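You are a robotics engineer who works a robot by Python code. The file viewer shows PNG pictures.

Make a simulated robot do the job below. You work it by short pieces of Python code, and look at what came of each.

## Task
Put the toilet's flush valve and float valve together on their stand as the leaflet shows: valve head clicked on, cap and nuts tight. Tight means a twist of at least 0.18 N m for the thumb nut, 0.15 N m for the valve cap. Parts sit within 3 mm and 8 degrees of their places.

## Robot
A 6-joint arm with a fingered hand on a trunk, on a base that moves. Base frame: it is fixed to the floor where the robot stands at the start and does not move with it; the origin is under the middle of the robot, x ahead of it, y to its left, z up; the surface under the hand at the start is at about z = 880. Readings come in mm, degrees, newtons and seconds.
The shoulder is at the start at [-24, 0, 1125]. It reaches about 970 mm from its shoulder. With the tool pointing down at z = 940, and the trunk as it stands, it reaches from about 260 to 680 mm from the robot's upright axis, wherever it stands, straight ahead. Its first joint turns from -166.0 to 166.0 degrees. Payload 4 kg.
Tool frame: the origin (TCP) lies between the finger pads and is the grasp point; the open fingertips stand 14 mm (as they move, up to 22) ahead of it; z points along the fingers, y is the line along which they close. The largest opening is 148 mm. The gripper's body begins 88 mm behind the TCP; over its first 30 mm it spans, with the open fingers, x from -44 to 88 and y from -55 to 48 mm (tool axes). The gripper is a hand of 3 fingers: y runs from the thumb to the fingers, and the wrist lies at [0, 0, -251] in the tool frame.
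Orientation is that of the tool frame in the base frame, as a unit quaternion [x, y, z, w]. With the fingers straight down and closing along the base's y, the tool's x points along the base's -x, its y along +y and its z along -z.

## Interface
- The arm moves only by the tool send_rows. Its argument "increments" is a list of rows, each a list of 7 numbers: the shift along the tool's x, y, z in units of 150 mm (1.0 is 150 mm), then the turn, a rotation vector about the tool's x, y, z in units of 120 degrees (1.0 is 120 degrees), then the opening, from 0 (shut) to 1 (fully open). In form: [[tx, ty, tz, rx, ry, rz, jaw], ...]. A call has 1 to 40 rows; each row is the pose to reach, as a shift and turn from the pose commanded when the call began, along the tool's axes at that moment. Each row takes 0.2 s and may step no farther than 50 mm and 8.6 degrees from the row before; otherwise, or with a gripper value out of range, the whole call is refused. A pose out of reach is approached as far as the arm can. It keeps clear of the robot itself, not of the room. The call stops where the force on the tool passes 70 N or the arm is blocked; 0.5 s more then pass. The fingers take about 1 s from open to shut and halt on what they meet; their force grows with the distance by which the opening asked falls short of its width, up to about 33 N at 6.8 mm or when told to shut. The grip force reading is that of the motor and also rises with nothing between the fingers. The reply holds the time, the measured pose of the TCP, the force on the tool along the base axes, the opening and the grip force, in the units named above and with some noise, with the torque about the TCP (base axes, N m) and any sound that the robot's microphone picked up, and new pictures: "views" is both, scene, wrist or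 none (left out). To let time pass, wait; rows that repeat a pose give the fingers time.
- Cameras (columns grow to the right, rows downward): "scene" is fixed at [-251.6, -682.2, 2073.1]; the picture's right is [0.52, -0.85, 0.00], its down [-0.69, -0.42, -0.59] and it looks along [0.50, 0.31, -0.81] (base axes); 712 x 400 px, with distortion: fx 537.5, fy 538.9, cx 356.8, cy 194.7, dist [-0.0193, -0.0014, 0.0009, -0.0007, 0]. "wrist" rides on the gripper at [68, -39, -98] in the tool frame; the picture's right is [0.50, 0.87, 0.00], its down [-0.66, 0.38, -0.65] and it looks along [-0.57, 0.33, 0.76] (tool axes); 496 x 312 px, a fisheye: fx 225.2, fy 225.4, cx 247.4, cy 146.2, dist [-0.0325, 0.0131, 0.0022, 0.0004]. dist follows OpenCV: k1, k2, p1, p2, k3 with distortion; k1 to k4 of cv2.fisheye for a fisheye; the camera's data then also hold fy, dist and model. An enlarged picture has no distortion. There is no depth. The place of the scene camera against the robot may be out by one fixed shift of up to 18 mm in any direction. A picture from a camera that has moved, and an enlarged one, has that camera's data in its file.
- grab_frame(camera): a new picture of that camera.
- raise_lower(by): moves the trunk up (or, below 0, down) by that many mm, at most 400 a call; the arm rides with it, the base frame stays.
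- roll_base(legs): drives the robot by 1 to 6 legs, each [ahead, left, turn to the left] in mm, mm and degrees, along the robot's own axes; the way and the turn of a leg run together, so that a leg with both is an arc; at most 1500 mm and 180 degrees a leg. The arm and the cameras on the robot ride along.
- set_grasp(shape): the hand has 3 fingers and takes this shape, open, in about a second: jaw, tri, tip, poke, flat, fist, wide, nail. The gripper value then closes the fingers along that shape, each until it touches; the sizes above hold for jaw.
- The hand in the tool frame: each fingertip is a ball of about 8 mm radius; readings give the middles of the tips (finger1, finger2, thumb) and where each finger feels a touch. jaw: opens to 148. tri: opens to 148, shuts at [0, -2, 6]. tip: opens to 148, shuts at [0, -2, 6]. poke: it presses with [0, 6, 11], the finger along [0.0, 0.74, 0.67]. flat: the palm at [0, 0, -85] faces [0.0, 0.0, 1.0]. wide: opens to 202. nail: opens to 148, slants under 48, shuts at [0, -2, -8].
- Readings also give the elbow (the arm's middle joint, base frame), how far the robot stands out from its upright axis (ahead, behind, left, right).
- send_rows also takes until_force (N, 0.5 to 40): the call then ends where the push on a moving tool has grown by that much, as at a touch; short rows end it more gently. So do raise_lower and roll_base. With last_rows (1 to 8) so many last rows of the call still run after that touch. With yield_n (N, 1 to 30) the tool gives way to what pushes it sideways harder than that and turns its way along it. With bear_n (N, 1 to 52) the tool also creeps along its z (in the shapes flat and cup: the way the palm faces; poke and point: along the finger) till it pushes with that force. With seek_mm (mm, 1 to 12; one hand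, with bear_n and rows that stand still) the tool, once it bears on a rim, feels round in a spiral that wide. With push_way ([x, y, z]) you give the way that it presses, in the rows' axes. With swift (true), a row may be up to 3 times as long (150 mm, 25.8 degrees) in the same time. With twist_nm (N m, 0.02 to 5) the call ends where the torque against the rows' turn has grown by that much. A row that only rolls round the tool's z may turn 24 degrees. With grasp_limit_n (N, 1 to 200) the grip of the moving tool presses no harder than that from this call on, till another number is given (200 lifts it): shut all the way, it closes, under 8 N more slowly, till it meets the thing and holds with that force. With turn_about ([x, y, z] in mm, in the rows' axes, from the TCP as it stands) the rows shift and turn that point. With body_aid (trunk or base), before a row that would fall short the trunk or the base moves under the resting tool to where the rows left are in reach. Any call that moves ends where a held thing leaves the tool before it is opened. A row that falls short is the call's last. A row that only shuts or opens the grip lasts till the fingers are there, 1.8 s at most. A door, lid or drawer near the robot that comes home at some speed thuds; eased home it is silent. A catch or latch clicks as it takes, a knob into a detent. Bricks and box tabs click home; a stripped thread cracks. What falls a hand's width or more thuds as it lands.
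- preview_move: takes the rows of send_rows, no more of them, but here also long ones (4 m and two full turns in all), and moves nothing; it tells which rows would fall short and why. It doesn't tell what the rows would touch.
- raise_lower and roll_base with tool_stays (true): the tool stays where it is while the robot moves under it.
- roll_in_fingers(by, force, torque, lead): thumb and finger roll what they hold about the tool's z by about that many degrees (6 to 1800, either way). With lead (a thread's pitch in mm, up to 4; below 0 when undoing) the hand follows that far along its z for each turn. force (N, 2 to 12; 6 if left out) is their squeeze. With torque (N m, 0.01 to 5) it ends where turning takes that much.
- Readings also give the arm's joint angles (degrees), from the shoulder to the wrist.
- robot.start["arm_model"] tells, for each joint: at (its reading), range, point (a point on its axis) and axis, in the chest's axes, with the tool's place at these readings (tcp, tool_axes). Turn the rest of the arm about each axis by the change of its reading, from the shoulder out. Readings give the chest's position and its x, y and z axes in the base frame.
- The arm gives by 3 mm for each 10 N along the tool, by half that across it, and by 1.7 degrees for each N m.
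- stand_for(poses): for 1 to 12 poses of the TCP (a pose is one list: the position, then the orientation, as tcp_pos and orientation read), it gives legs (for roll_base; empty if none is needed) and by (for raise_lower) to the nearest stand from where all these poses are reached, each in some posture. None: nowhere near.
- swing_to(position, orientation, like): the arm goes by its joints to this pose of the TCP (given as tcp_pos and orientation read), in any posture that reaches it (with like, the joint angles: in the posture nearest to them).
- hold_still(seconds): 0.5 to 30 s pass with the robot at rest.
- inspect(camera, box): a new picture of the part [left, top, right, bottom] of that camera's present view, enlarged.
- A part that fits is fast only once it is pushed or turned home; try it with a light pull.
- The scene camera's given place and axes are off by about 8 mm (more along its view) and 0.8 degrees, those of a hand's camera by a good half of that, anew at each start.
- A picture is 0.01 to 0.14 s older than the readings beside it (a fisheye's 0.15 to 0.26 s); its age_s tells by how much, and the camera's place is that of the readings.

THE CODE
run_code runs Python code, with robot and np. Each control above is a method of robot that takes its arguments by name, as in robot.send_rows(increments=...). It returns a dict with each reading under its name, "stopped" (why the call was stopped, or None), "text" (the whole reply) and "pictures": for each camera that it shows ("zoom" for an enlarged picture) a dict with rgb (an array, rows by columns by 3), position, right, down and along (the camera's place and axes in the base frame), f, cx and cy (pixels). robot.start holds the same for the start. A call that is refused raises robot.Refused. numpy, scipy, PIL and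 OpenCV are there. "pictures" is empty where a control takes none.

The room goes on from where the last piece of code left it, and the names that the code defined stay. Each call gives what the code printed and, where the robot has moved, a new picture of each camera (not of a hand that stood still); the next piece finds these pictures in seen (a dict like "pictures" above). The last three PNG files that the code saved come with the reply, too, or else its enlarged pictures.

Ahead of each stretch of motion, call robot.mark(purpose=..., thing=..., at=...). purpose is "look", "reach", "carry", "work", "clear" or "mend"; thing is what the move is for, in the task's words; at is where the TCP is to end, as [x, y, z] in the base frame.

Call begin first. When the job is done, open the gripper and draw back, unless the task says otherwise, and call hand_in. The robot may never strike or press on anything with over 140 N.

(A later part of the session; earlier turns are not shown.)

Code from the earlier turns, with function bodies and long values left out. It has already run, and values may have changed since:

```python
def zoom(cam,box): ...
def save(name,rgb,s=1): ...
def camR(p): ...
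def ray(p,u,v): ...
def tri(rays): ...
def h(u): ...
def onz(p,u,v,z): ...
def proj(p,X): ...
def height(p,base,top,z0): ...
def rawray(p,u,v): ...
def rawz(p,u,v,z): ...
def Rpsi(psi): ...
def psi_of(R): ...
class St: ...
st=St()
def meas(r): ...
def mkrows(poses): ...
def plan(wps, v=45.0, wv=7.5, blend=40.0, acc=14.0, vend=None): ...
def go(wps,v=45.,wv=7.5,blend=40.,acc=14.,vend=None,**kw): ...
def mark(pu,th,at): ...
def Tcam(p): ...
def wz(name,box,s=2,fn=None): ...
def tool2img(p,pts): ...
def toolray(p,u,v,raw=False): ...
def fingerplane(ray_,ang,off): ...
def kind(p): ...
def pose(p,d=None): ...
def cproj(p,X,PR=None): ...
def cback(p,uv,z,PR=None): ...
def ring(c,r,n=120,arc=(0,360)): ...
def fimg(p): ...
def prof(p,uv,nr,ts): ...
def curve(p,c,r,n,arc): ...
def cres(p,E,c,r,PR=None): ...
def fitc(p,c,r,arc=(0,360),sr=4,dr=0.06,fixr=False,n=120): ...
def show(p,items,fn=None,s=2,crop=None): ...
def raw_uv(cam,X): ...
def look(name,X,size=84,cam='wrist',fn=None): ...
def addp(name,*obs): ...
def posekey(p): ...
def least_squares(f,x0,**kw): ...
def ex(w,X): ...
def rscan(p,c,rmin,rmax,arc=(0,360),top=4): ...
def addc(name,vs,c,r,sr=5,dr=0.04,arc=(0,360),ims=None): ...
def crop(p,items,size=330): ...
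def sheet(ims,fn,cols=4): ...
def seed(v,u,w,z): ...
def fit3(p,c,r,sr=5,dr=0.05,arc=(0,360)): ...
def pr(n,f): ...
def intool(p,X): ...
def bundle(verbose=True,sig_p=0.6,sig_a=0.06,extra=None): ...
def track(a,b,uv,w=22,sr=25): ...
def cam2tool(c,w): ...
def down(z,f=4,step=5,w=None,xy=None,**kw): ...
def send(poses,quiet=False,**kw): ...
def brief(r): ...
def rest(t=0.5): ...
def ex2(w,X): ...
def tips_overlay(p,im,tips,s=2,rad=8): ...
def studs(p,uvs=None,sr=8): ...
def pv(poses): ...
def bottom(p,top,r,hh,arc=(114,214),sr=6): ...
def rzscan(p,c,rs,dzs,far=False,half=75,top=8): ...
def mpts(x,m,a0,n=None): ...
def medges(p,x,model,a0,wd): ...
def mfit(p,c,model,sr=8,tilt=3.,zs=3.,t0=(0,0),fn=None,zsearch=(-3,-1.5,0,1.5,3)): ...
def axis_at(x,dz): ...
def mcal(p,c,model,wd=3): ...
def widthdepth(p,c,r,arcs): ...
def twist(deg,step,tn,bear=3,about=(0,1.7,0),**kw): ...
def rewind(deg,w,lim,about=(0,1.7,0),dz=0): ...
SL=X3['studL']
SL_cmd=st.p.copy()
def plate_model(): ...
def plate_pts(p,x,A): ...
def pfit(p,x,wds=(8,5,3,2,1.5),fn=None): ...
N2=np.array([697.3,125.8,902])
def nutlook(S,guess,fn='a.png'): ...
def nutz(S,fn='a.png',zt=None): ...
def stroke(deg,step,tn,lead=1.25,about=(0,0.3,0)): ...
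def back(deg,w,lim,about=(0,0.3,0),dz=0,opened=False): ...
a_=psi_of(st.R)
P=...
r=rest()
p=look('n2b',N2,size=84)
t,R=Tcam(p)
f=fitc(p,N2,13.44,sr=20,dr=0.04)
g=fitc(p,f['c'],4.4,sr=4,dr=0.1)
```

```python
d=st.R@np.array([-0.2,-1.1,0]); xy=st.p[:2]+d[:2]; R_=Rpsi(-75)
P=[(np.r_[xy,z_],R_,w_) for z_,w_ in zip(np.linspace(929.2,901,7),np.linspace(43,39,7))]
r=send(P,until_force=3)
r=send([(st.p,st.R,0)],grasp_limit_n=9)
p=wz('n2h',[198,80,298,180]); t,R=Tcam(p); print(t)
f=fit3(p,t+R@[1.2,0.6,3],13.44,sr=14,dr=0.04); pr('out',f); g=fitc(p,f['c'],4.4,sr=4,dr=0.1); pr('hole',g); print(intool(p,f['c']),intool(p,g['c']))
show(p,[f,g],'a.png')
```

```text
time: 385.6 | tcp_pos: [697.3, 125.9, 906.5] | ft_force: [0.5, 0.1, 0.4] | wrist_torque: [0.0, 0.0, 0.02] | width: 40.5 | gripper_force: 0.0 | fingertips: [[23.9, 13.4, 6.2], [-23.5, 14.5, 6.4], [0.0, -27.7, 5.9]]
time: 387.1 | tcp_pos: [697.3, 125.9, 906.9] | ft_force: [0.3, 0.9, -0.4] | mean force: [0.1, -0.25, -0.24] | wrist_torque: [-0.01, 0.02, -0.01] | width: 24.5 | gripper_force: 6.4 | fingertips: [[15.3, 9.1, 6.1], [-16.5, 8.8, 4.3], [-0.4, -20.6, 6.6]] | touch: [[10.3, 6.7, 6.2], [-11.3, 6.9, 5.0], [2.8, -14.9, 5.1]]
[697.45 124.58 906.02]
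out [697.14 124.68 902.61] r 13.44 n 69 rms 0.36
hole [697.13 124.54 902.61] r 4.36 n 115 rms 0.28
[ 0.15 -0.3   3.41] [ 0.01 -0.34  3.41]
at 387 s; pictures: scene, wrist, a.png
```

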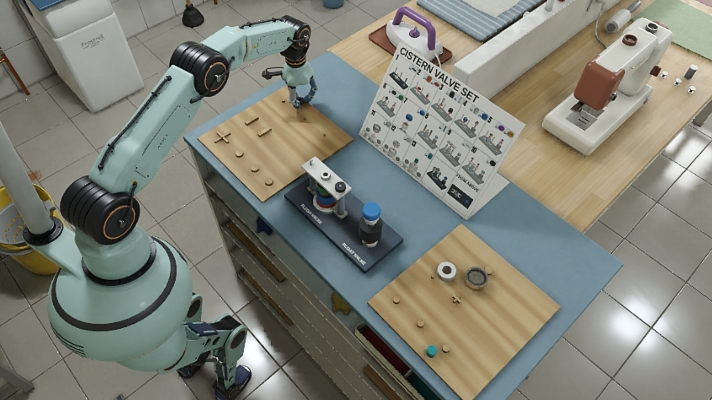

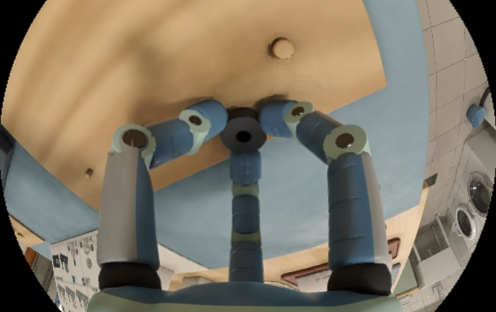

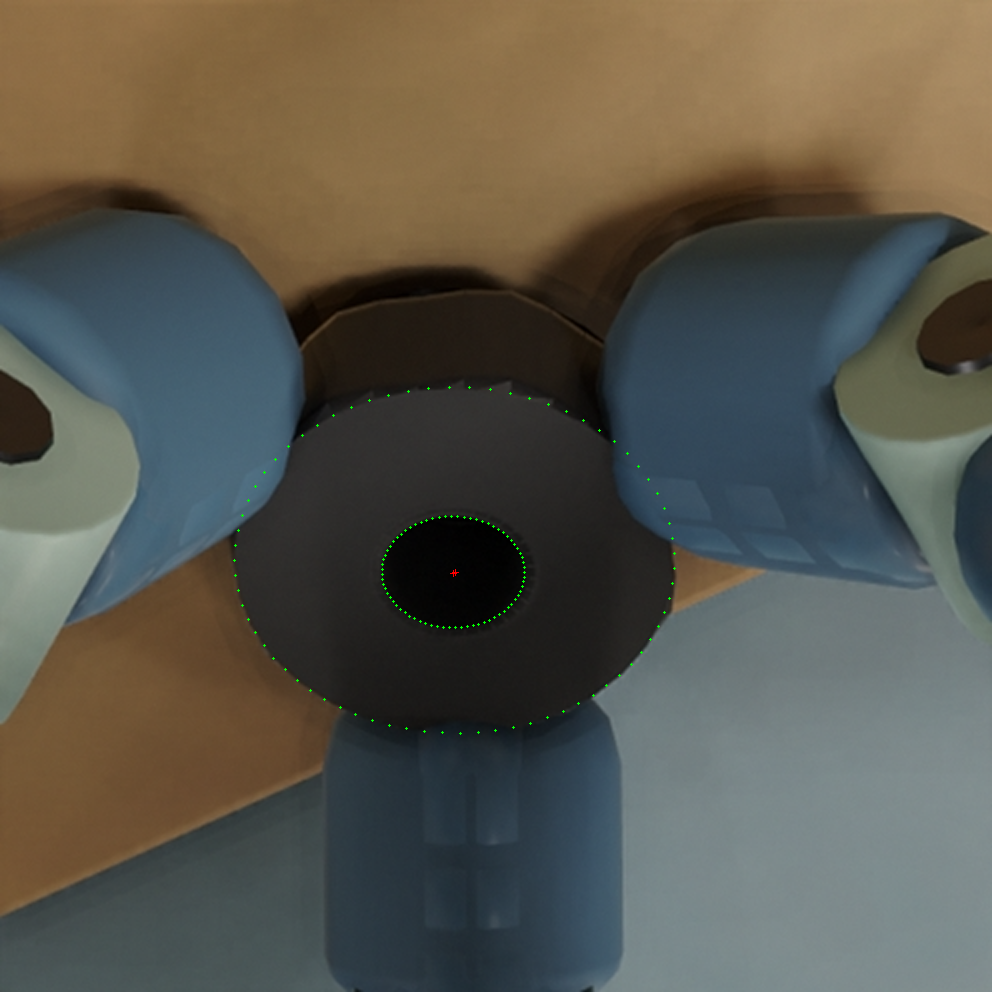

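```python
print([ (np.round(x['tcp_pos']),x['joint angles'][-1]) for x in st.log if abs(x['tcp_pos'][0]-433)<2 and abs(x['tcp_pos'][1]+110)<2][-1:])
nutT=np.array([0.8,0.6,3.6]); psiN=38
e=Rpsi(psiN)@nutT; tg=np.array([433.6,-110.4])-e[:2]; print(tg,SL_cmd)
mark('carry','thumb nut',[*tg,1032])
r=go([([st.p[0],st.p[1],940],-73,0),([540,-15,1074],0,0),([*tg,1071],psiN,0)],blend=[22,70],acc=11,wv=8.2,quiet=True)
r=rest(); print(r['joint angles'])
p=wz('nb',[198,60,298,160]); t,R=Tcam(p); print('tcp',t,psi_of(R))
g=fitc(p,t+R@nutT,4.38,sr=12,dr=0.03); pr('hole',g); print('in tool',intool(p,g['c']))
s=fitc(p,SL,2.95,sr=18,dr=0.03); pr('stud',s); print('stud-nut',s['c']-g['c']); show(p,[g,s],'a.png')
q=look('sps',[*SL[:2],1040],size=67,cam='scene'); im=show(q,[(g['c'],4.38),(s['c'],2.9)],s=3); H,W=im.shape[:2]; save('c.png',im[H//2-450:H//2+450,W//2-450:W//2+450])
```

```text
[(array([ 434., -110.,  993.]), -50.5)]
[ 434.6  -110.38] [ 432.67 -109.03  993.3 ]
time: 392.3 | tcp_pos: [434.4, -112.2, 1071.4] | ft_force: [-0.1, 0.0, 0.1] | mean force: [-0.19, 0.39, -0.11] | wrist_torque: [0.0, -0.01, -0.01] | width: 25.3 | gripper_force: 6.4 | fingertips: [[15.6, 8.9, 5.6], [-16.5, 8.9, 5.3], [0.2, -19.4, 5.0]] | touch: [[11.0, 6.2, 6.5], [-10.2, 6.7, 4.4], [1.6, -14.8, 5.0]]
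[33.3, 14.6, 0.0, 98.8, 5.3, 60.4, -162.9]
tcp [ 432.6  -113.27 1071.89] 37.444154339734176
hole [ 432.43 -113.54 1068.28] r 4.39 n 99 rms 0.34
in tool [ 0.32 -0.11  3.6 ]
stud [ 433.18 -111.22 1023.42] r 2.97 n 99 rms 0.32
stud-nut [  0.76   2.32 -44.87]
at 392 s; pictures: scene, wrist, a.png, c.png
```

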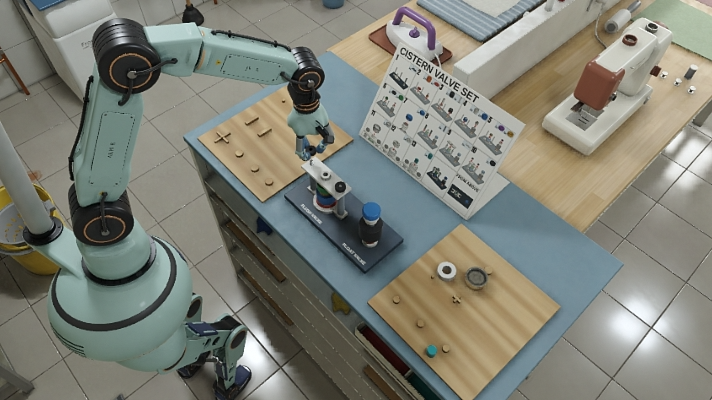

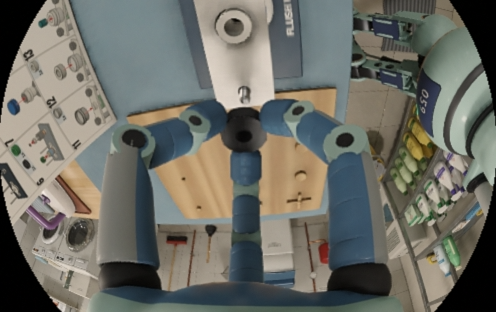

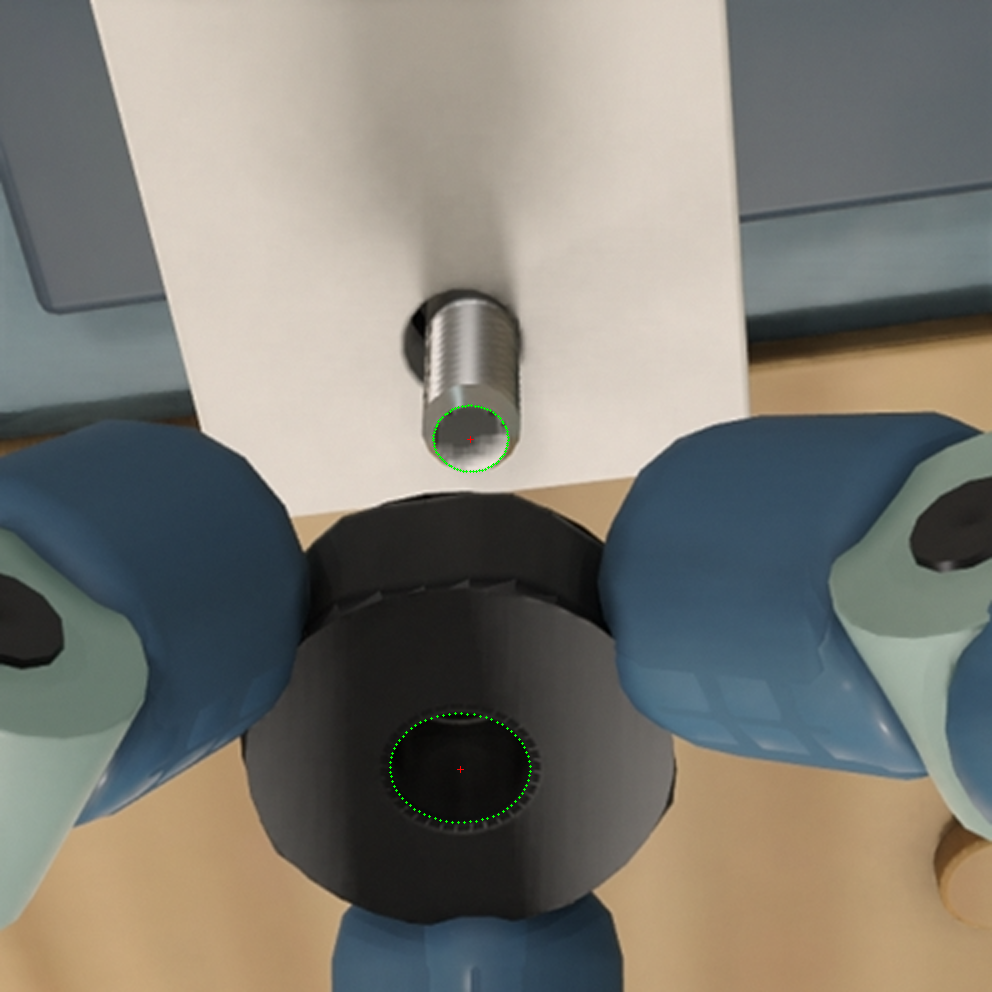

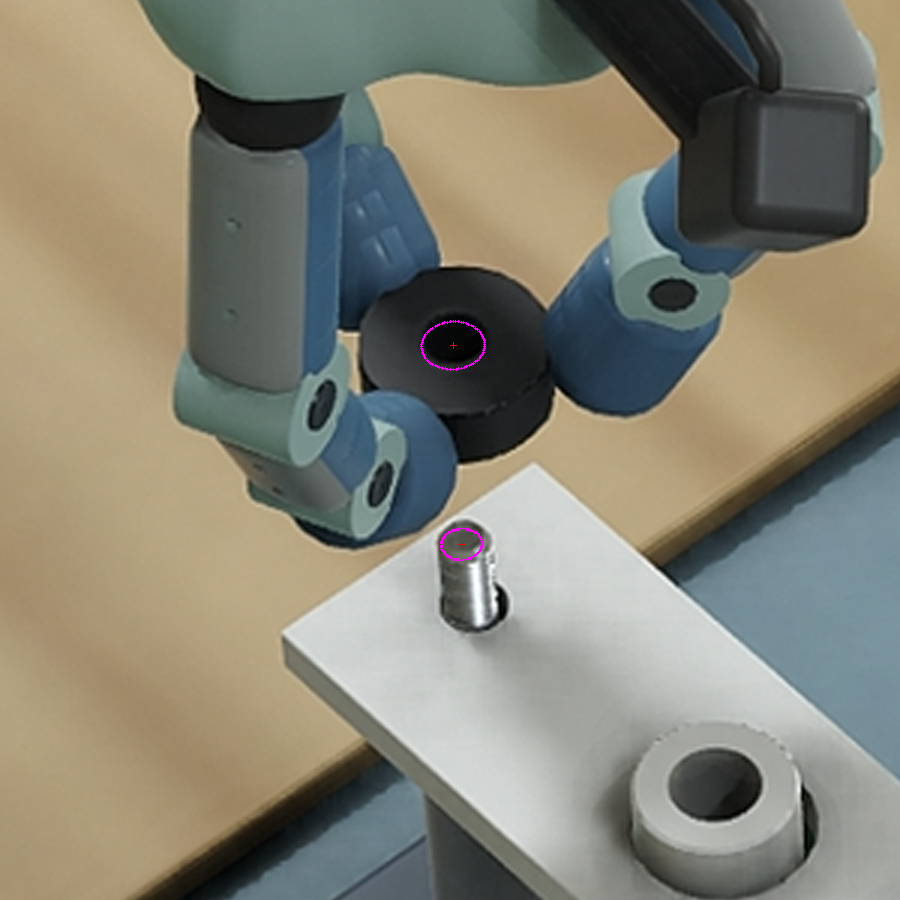

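```python
a0=210+psi_of(R)
b0=fitc(p,[*s['c'][:2],1007.3],4.95,sr=8,dr=0,fixr=True,arc=(a0-60,a0+60)); pr('base',b0); off=b0['c'][:2]-s['c'][:2]; print('plate hole - stud',off)
ss=fitc(q,SL,2.9,sr=5,dr=0,fixr=True); pr('stud scene',ss)
xy=st.p[:2]+[0.7,2.2]
r=go([([*xy,1049],psiN,0)],v=10,acc=7,quiet=True); r=rest()
p=wz('nb2',[198,70,298,170]); t,R=Tcam(p); print(t)
g=fitc(p,t+R@[0.3,-0.1,3.6],4.38,sr=6,dr=0.03); pr('hole',g); print(intool(p,g['c']))
b=fitc(p,[*b0['c'][:2],1007.3],4.95,sr=14,dr=0,fixr=True,arc=(a0-60,a0+60)); pr('base',b); print('stud-nut',b['c'][:2]-off-g['c'][:2])
show(p,[g,b,(np.r_[g['c'][:2]+off,1007.3],4.95)],'a.png')
q=look('sps',[*SL[:2],1030],size=67,cam='scene')
g2=fitc(q,[*ss['c'][:2],g['c'][2]],4.38,sr=6,dr=0,fixr=True); pr('hole',g2); d=ss['c'][:2]-g2['c'][:2]; print('scene stud-nut',d,'lateral',d@[0.64,-0.77])
save('c.png',crop(q,[(g2['c']-[0,0,12],20),g2,ss],800))
```

```text
base [ 433.93 -111.56 1007.3 ] r 4.95 n 111 rms 0.27
plate hole - stud [ 0.74 -0.34]
stud scene [ 434.61 -110.54 1023.42] r 2.90 n 102 rms 0.26
time: 393.9 | tcp_pos: [434.4, -108.9, 1050.7] | ft_force: [0.6, -0.1, -0.3] | mean force: [0.45, -0.04, -0.12] | wrist_torque: [0.01, -0.01, -0.01] | width: 25.3 | gripper_force: 6.4 | fingertips: [[15.6, 8.9, 5.6], [-16.5, 8.9, 5.3], [0.2, -19.4, 5.0]] | touch: [[11.1, 6.1, 5.5], [-11.8, 7.6, 5.2], [2.0, -14.8, 5.1]]
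[ 435.59 -109.86 1048.77]
hole [ 435.39 -110.21 1045.17] r 4.37 n 97 rms 0.38
[ 0.41 -0.16  3.6 ]
base [ 435.28 -110.42 1007.3 ] r 4.95 n 109 rms 0.26
stud-nut [-0.85  0.14]
hole [ 435.41 -110.51 1045.17] r 4.38 n 116 rms 0.30
scene stud-nut [-0.81 -0.03] lateral -0.4933726655820527
at 394 s; pictures: scene, wrist, a.png, c.png
```

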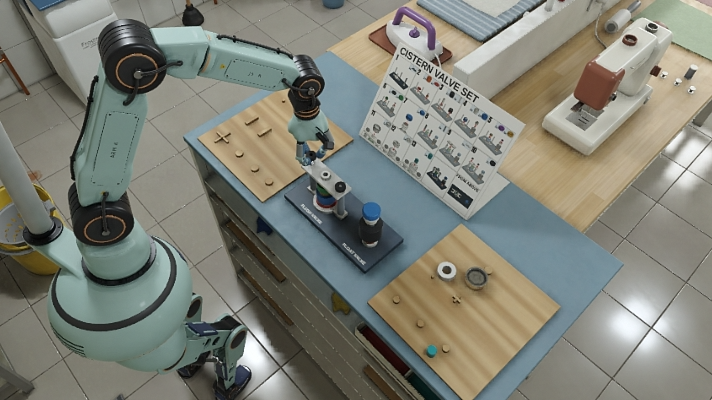

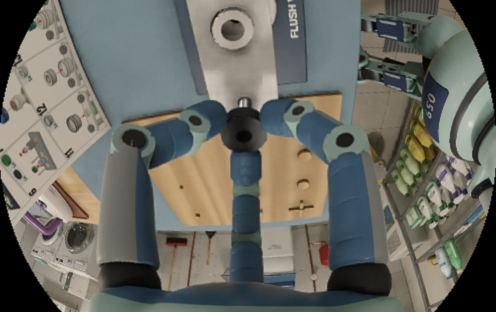

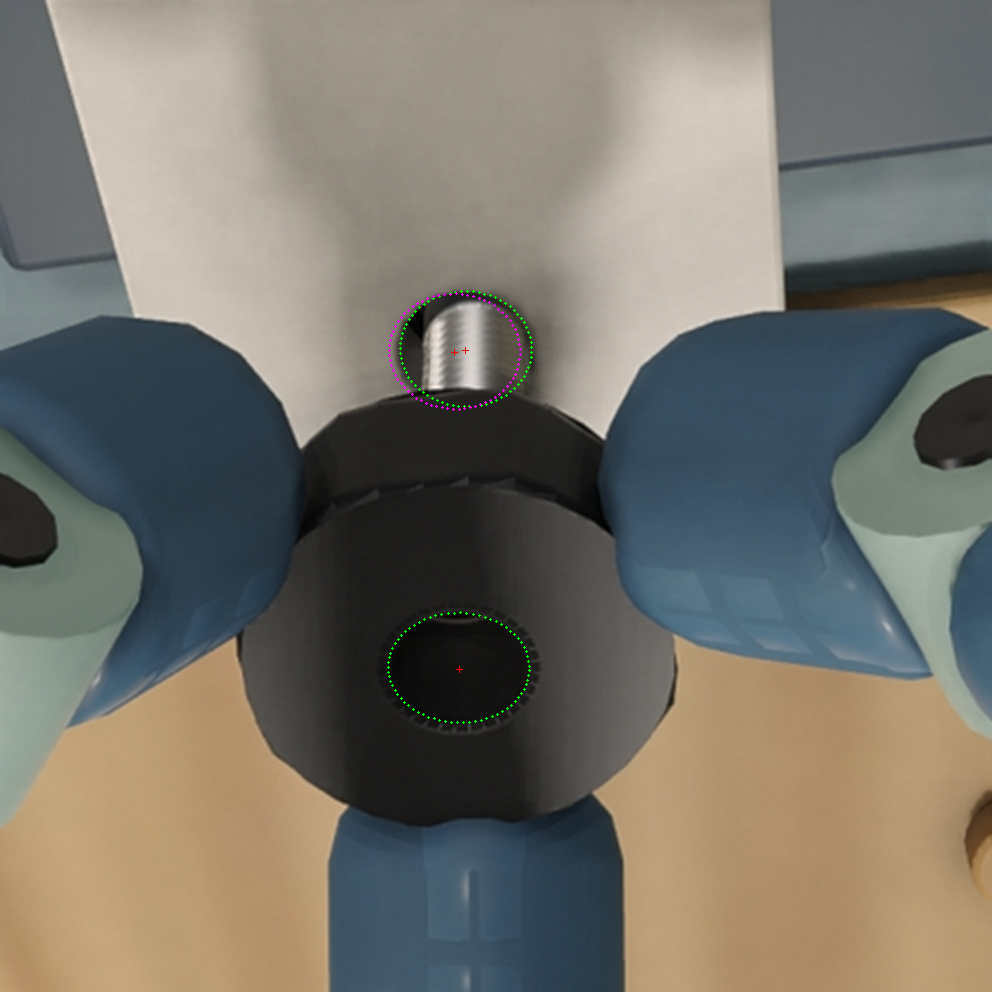

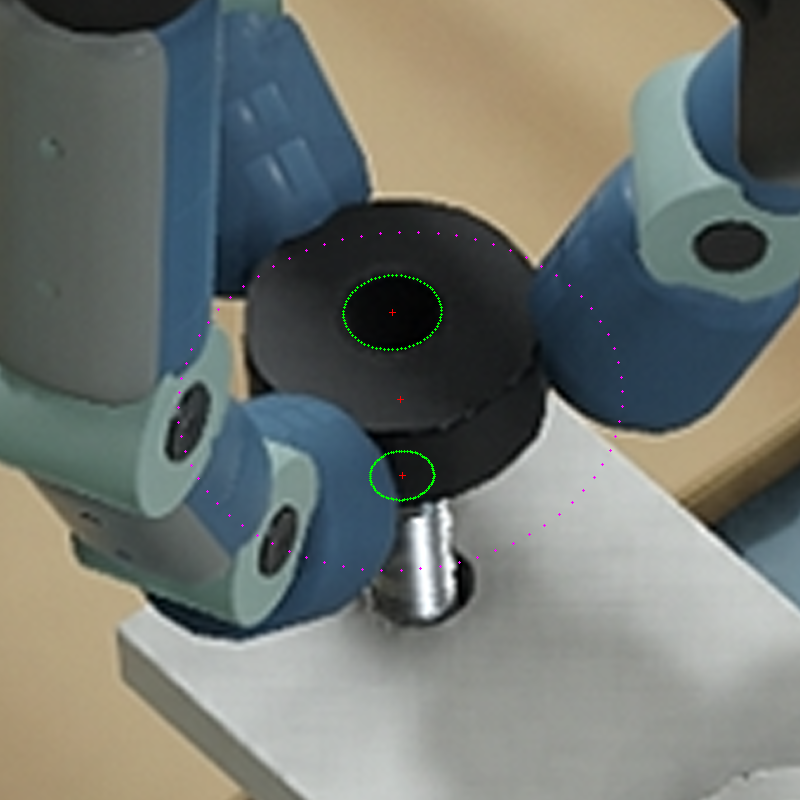

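```python
c0=st.p[:2]+[-0.8,0.05]; z0=st.p[2]; R_=Rpsi(psiN)
P=[(np.r_[c0,z_],R_,0) for z_ in np.arange(z0-2,1025,-2.5)]
r=send(P,until_force=4); print(st.p)
p=wz('nb2',[198,70,298,170],fn='a.png')
q=look('sps',[*SL[:2],1025],size=67,cam='scene'); save('c.png',crop(q,[([*SL[:2],1022],20)],800))
```

```text
time: 395.5 | tcp_pos: [433.4, -108.7, 1040.8] | ft_force: [-0.1, -0.6, 0.2] | wrist_torque: [-0.01, -0.01, -0.01] | width: 25.6 | gripper_force: 8.9 | fingertips: [[15.6, 8.9, 5.6], [-15.3, 10.1, 5.9], [0.2, -19.4, 5.0]] | touch: [[11.3, 5.0, 5.6], [-10.7, 7.7, 5.7], [1.0, -15.5, 4.8]] | stopped in row 6: the force on the tool changed by as much as was asked; the commanded pose now lies on the row's line, as far along as the tool got
[ 434.5  -108.13 1040.8 ]
at 395 s; pictures: scene, wrist, a.png, c.png
```

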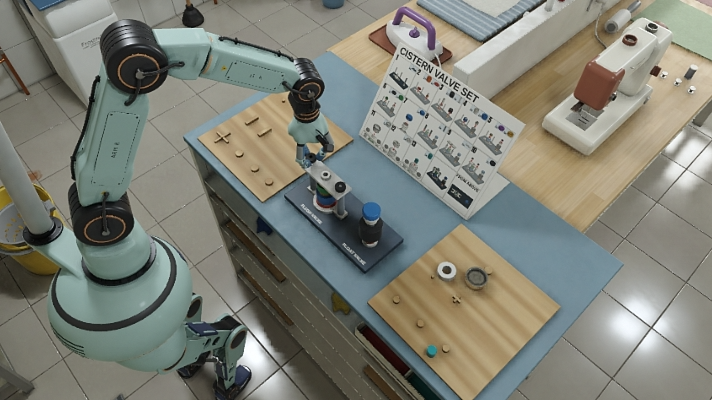

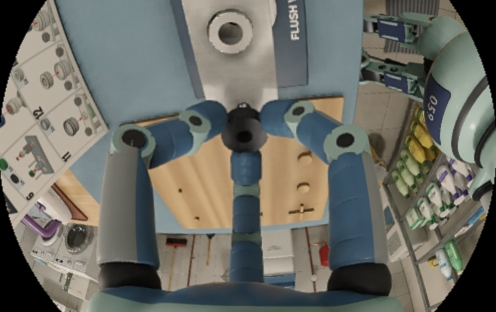

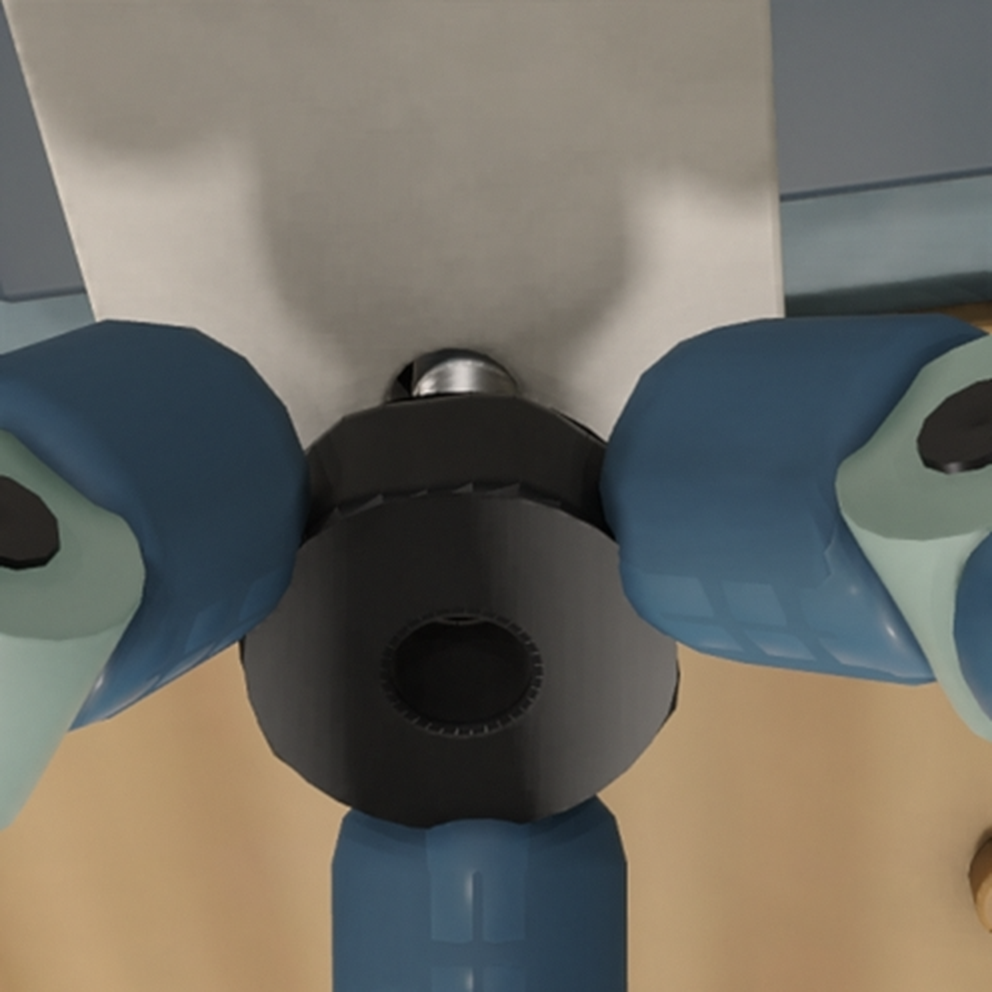

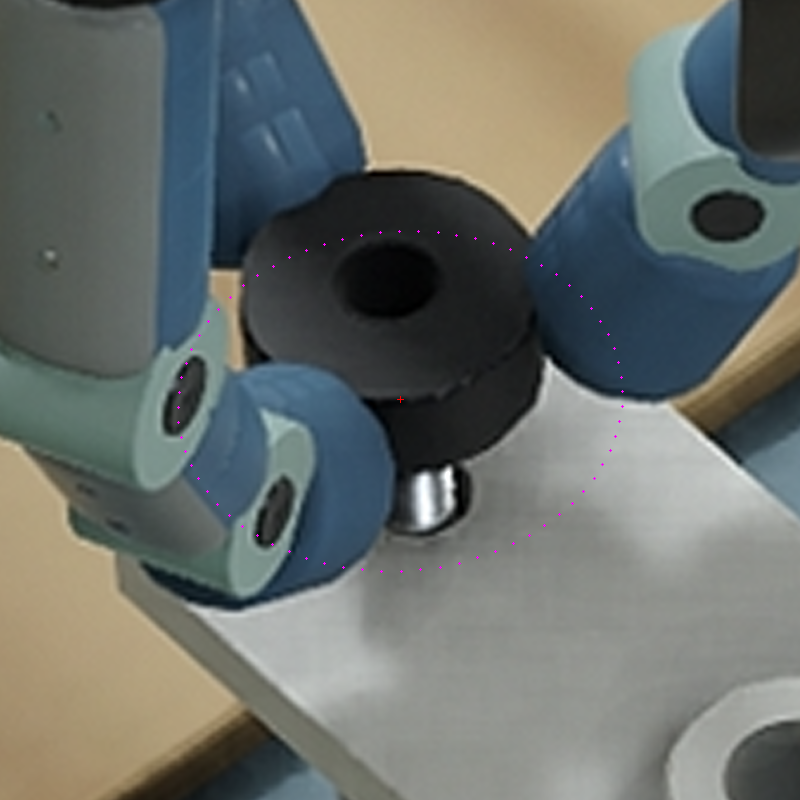

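```python
p=wz('nb2',[198,70,298,170]); t,R=Tcam(p); print(t)
g=fitc(p,t+R@[0.3,-0.1,3.4],4.38,sr=6,dr=0.03); pr('hole',g); print(intool(p,g['c']))
b=fitc(p,[*b0['c'][:2],1007.3],4.95,sr=14,dr=0,fixr=True,arc=(a0-60,a0+60)); pr('base',b); print('stud-nut',b['c'][:2]-off-g['c'][:2])
show(p,[g,b,(np.r_[g['c'][:2]+off,1007.3],4.95)],'a.png')
q=look('sps',[*SL[:2],1030],size=67,cam='scene')
for z_ in (1037,1038,1039):
    g2=fitc(q,[*ss['c'][:2],z_],4.38,sr=6,dr=0,fixr=True); pr('hole',g2); d=ss['c'][:2]-g2['c'][:2]; print('scene stud-nut',d,'lateral',d@[0.64,-0.77])
    o=pose(p)[0]; dz=(z_-1007.3)-(g['c'][2]-1007.3); bb=cback(p,cproj(p,b['c']),1007.3-dz)[0]; print('  wrist',bb[:2]-off-g['c'][:2])
```

```text
[ 434.38 -110.6  1042.16]
hole [ 434.09 -110.74 1038.76] r 4.35 n 84 rms 0.35
[0.34 0.07 3.4 ]
base [ 435.07 -110.65 1007.3 ] r 4.95 n 120 rms 0.27
stud-nut [0.24 0.43]
hole [ 434.98 -109.93 1037.  ] r 4.38 n 111 rms 0.28
scene stud-nut [-0.38 -0.6 ] lateral 0.22487812020730374
  wrist [-0.23 -0.56]
hole [ 434.31 -110.47 1038.  ] r 4.38 n 111 rms 0.28
scene stud-nut [ 0.3  -0.06] lateral 0.23830194648766267
  wrist [0.04 0.  ]
hole [ 433.64 -111.01 1039.  ] r 4.38 n 111 rms 0.27
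scene stud-nut [0.97 0.48] lateral 0.2523956754058215
  wrist [0.3  0.57]
at 395 s; pictures: a.png
```

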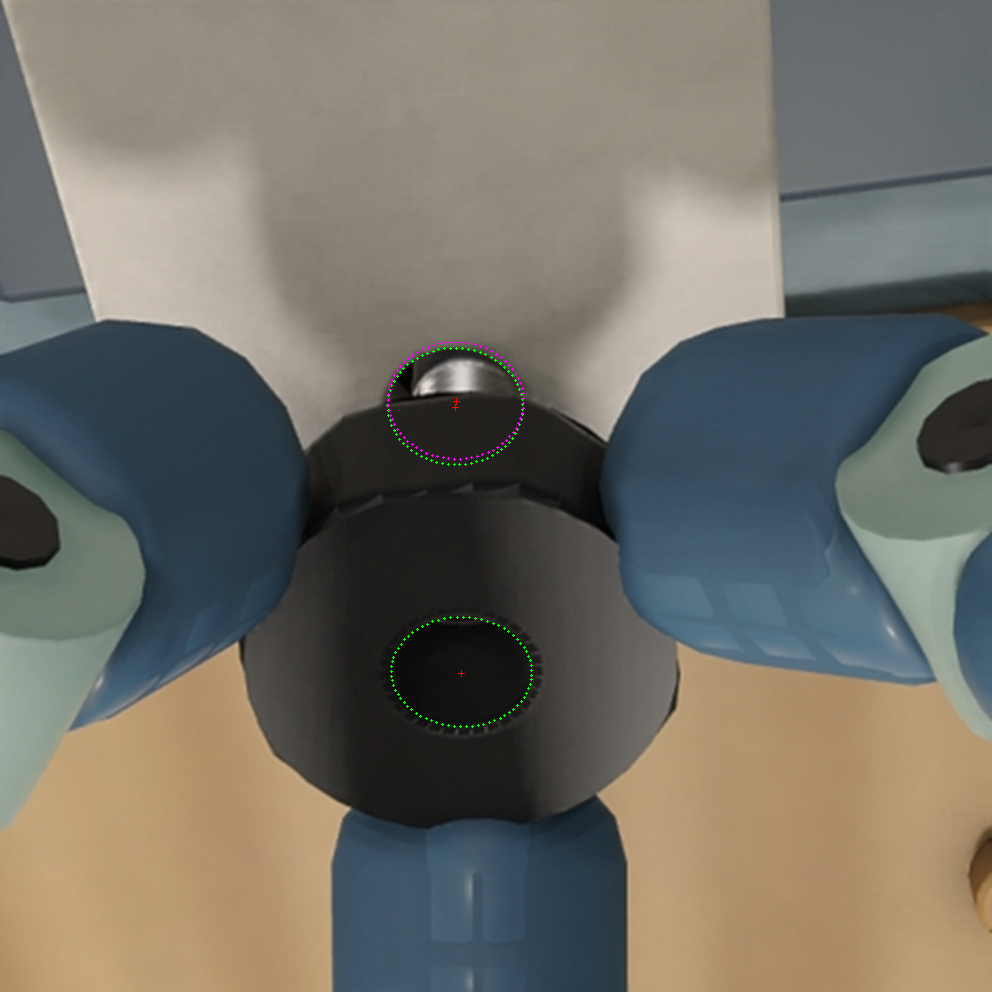

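```python
c0=st.p[:2]+[0.35,0.4]; z0=st.p[2]
P=[(np.r_[c0,z0+0.3],R_,0)]+[(np.r_[c0,z_],R_,0) for z_ in np.arange(z0-1.5,1025,-2.0)]
r=send(P,until_force=5); print(st.p)
p=wz('nb2',[198,70,298,170],fn='a.png')
q=look('sps',[*SL[:2],1025],size=67,cam='scene'); save('c.png',crop(q,[([*SL[:2],1022],20)],800))
```

```text
time: 397.8 | tcp_pos: [434.1, -108.7, 1030.8] | ft_force: [-1.8, -2.0, 1.5] | wrist_torque: [-0.07, 0.03, 0.0] | width: 25.0 | gripper_force: 9.3 | fingertips: [[15.6, 8.9, 5.6], [-15.7, 9.0, 4.6], [0.2, -19.4, 5.0]] | touch: [[10.3, 5.9, 6.4], [-10.6, 7.4, 5.1], [1.1, -15.1, 5.2]] | stopped in row 9: the force on the tool changed by as much as was asked; the commanded pose now lies on the row's line, as far along as the tool got
[ 434.85 -107.73 1030.8 ]
at 398 s; pictures: scene, wrist, a.png, c.png
```

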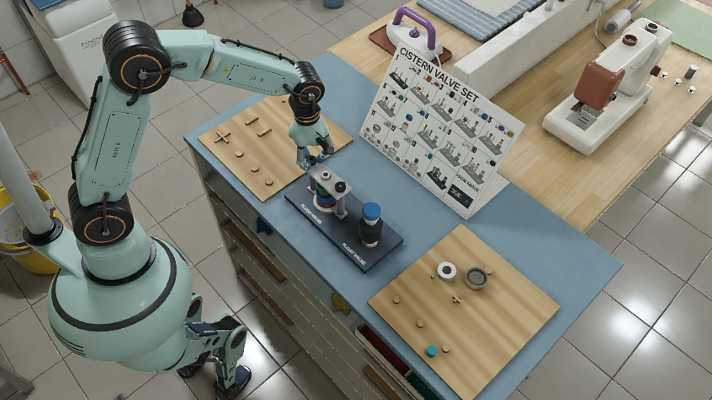

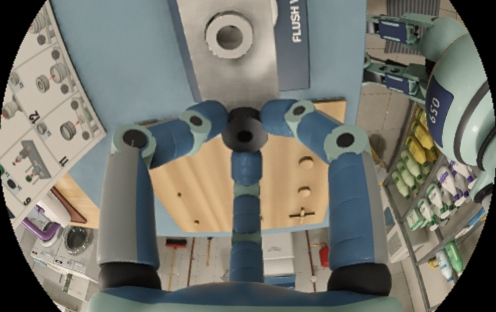

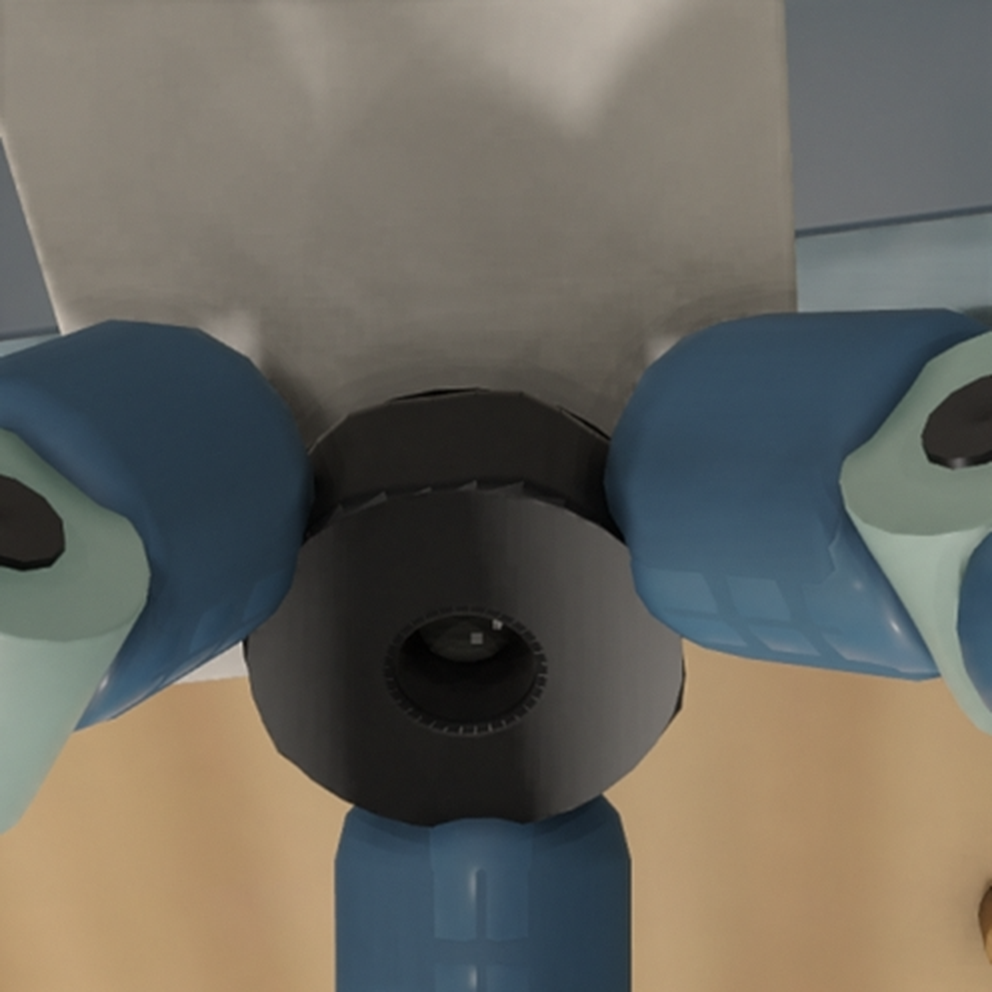

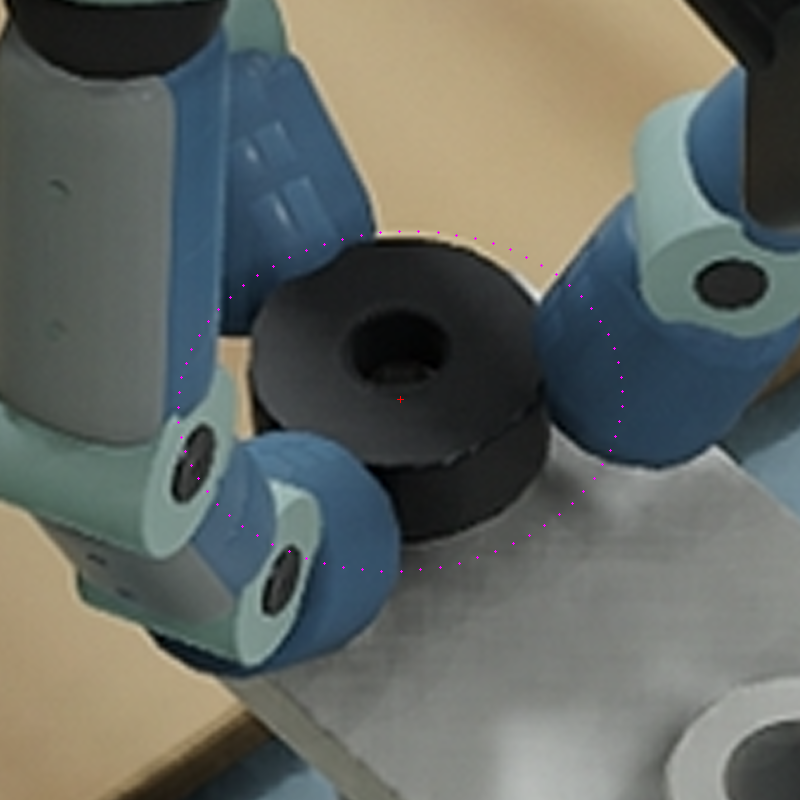

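```python
mark('work','thumb nut',[st.p[0],st.p[1],1026])
r=stroke(328,18,0.09,about=(0,-0.4,0))
p=wz('nb2',[198,70,298,170],fn='a.png')
q=look('sps',[*SL[:2],1025],size=67,cam='scene'); save('c.png',crop(q,[([*SL[:2],1022],20)],800))
```

```text
time: 402.0 | tcp_pos: [434.6, -108.1, 1031.7] | ft_force: [-2.2, -3.5, 2.9] | wrist_torque: [-0.04, 0.05, 0.0] | width: 23.2 | gripper_force: 8.4 | fingertips: [[15.6, 8.9, 5.6], [-15.4, 9.7, 5.0], [0.4, -19.1, 4.9]] | touch: [[12.0, 7.1, 5.5], [-9.6, 7.5, 4.3], [1.9, -14.5, 5.3]]
psi 69.63670897254649 j7 164.9
at 402 s; pictures: scene, wrist, a.png, c.png
```

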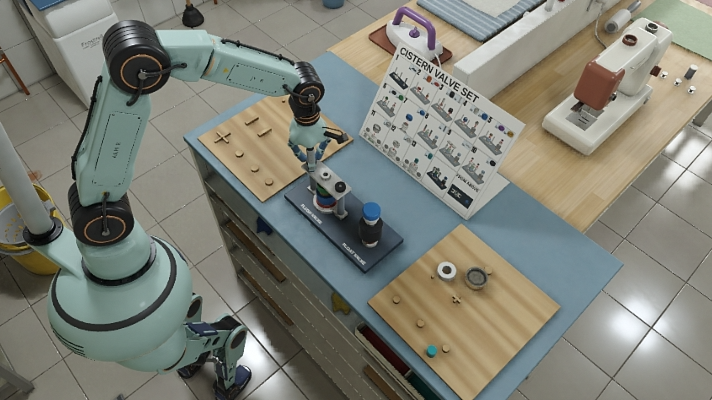

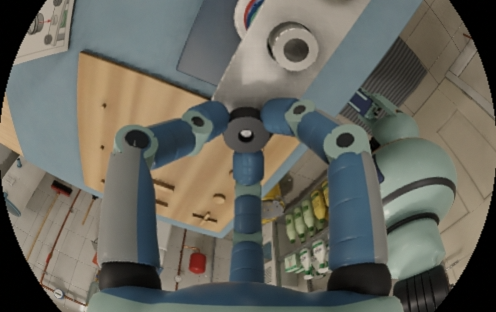

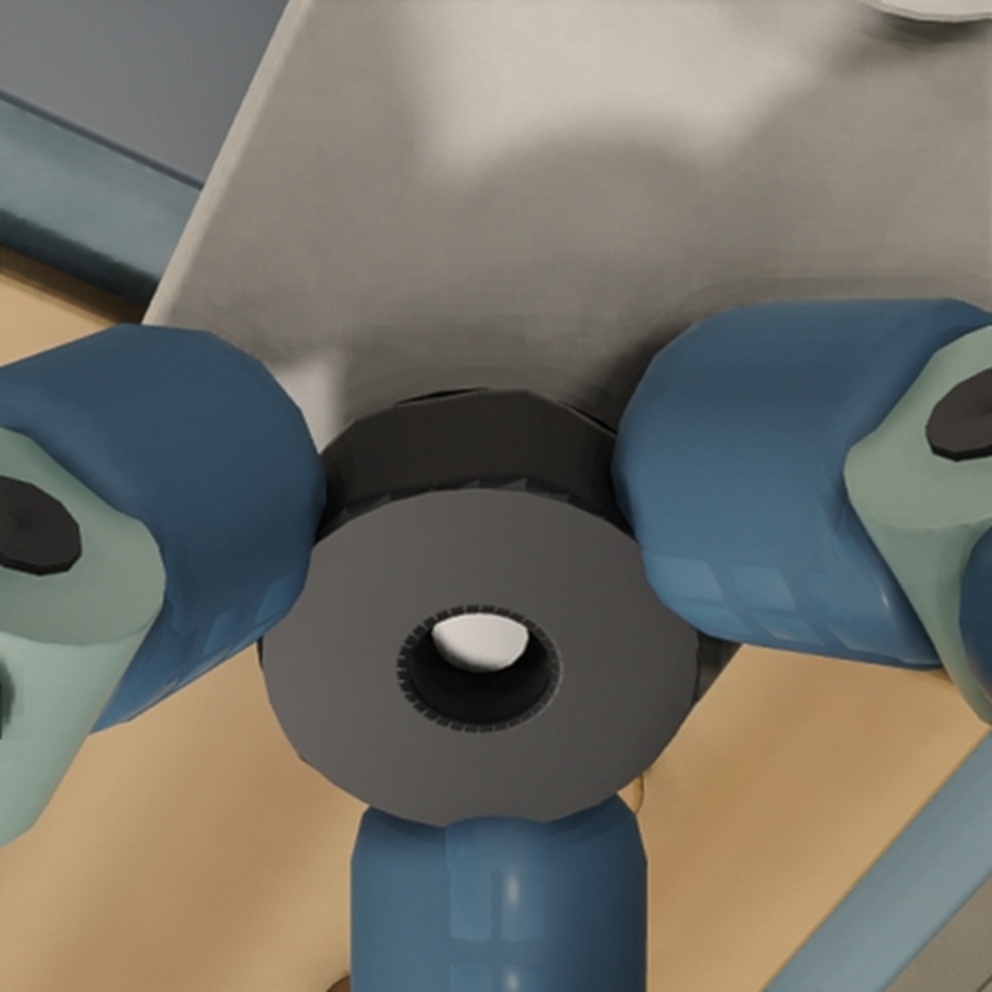

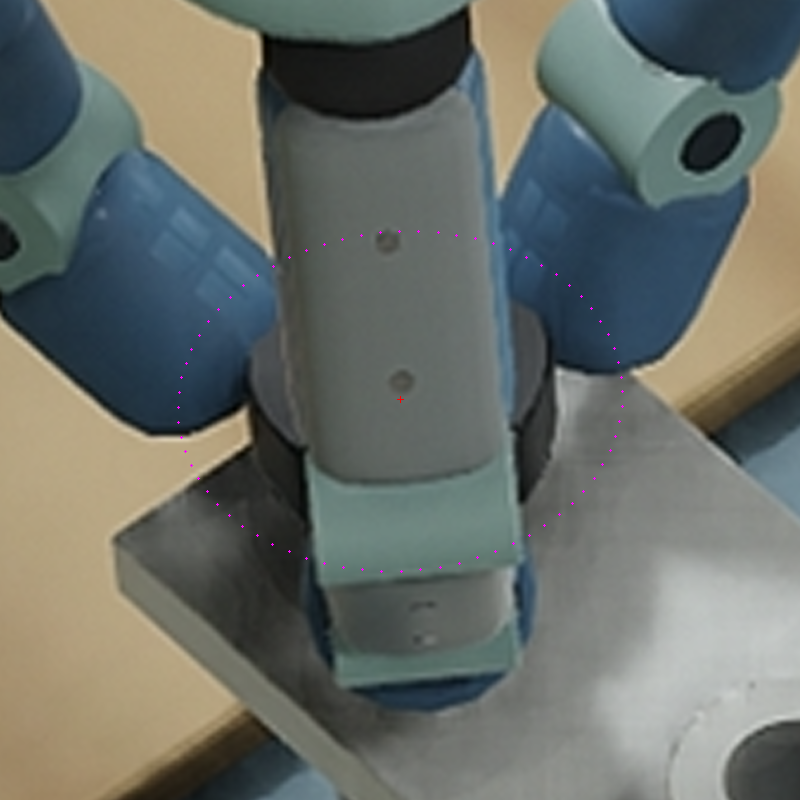

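```python
def back(deg,w,lim,about=(0,0,0),shift=(0,0,0)):
    n=int(np.ceil(abs(deg)/23)); o=w/148; s=st.R.T@np.array(shift,float)/150
    rows=[[0,0,0,0,0,0,o]]+[[*[float(v) for v in s*(i+1)/n],0,0,float(-deg*(i+1)/n/120),o] for i in range(n)]
    rows+=[rows[-1][:6]+[0]]
    r=robot.send_rows(increments=rows,turn_about=[float(a) for a in about],views='none',grasp_limit_n=lim); st.last=r; st.log.append(r)
    m,Rm=meas(r); st.p=m; st.R=Rpsi(psi_of(Rm)); st.w=0; brief(r); print('psi',psi_of(Rm),'j7',r['joint angles'][-1]); return r
ims=[]
for k in range(3):
    r=back(328,33,13,shift=(-0.6,-0.9,0.6) if k==0 else (0,0,0))
    if r['stopped']: break
    r=stroke(328,19,0.09,about=(0,0,0))
    ims.append(wz('nb2',[218,110,278,170])['rgb'])
    if r['stopped'] or abs(r['ft_force'][2])>6: break
sheet(ims,'a.png',3)
```

```text
time: 407.6 | tcp_pos: [434.2, -107.9, 1031.3] | ft_force: [0.0, 1.0, -0.7] | wrist_torque: [0.0, 0.01, 0.0] | width: 23.2 | gripper_force: 9.1 | fingertips: [[15.9, 9.5, 4.8], [-15.6, 10.7, 6.0], [-0.1, -19.9, 6.3]] | touch: [[10.7, 6.0, 4.4], [-12.0, 5.2, 5.7], [0.4, -13.5, 6.2]]
psi 37.703671561372495 j7 -163.2
time: 411.8 | tcp_pos: [433.5, -109.9, 1029.6] | ft_force: [0.9, -1.4, 0.3] | wrist_torque: [0.01, -0.01, 0.04] | width: 22.8 | gripper_force: 8.8 | fingertips: [[15.9, 9.5, 4.8], [-15.6, 10.7, 6.0], [-0.1, -19.2, 6.1]] | touch: [[11.0, 6.0, 4.9], [-11.0, 5.8, 6.5], [0.6, -14.2, 5.8]]
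psi 69.79624712205899 j7 164.5
time: 416.9 | tcp_pos: [434.6, -109.9, 1030.0] | ft_force: [-0.1, -1.5, 0.5] | wrist_torque: [0.01, 0.0, -0.03] | width: 21.2 | gripper_force: 8.8 | fingertips: [[18.0, 9.8, 6.4], [-16.3, 9.3, 5.0], [0.1, -19.5, 5.8]] | touch: [[12.7, 6.3, 7.4], [-11.9, 5.0, 5.3], [-1.2, -13.8, 5.5]]
psi 37.703671561372495 j7 -163.7
time: 421.1 | tcp_pos: [434.2, -110.2, 1028.5] | ft_force: [-0.5, -0.1, 0.1] | wrist_torque: [-0.03, -0.02, 0.0] | width: 20.1 | gripper_force: 9.0 | fingertips: [[16.5, 9.4, 5.2], [-15.5, 9.6, 5.6], [-0.5, -18.9, 6.4]] | touch: [[13.0, 6.6, 5.7], [-10.8, 4.7, 4.8], [0.5, -13.9, 6.4]]
psi 69.73072722747624 j7 164.4
time: 426.4 | tcp_pos: [433.8, -110.7, 1029.4] | ft_force: [-0.7, -1.7, 0.1] | wrist_torque: [0.03, 0.04, -0.02] | width: 23.9 | gripper_force: 9.0 | fingertips: [[16.9, 9.2, 6.0], [-15.5, 9.6, 5.6], [0.1, -19.2, 6.1]] | touch: [[10.9, 6.7, 6.3], [-10.4, 5.8, 4.8], [0.4, -14.4, 5.7]]
psi 37.55823575351997 j7 -162.9
time: 430.5 | tcp_pos: [434.1, -110.7, 1028.6] | ft_force: [-1.2, -4.6, -0.2] | wrist_torque: [-0.03, 0.04, 0.02] | width: 22.5 | gripper_force: 12.8 | fingertips: [[14.4, 9.5, 5.6], [-15.7, 10.7, 6.5], [0.3, -19.1, 5.0]] | touch: [[10.7, 8.6, 6.5], [-11.0, 6.1, 5.2], [-2.2, -13.7, 4.9]]
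psi 69.3830576439272 j7 164.8
at 430 s; pictures: scene, wrist, a.png
```

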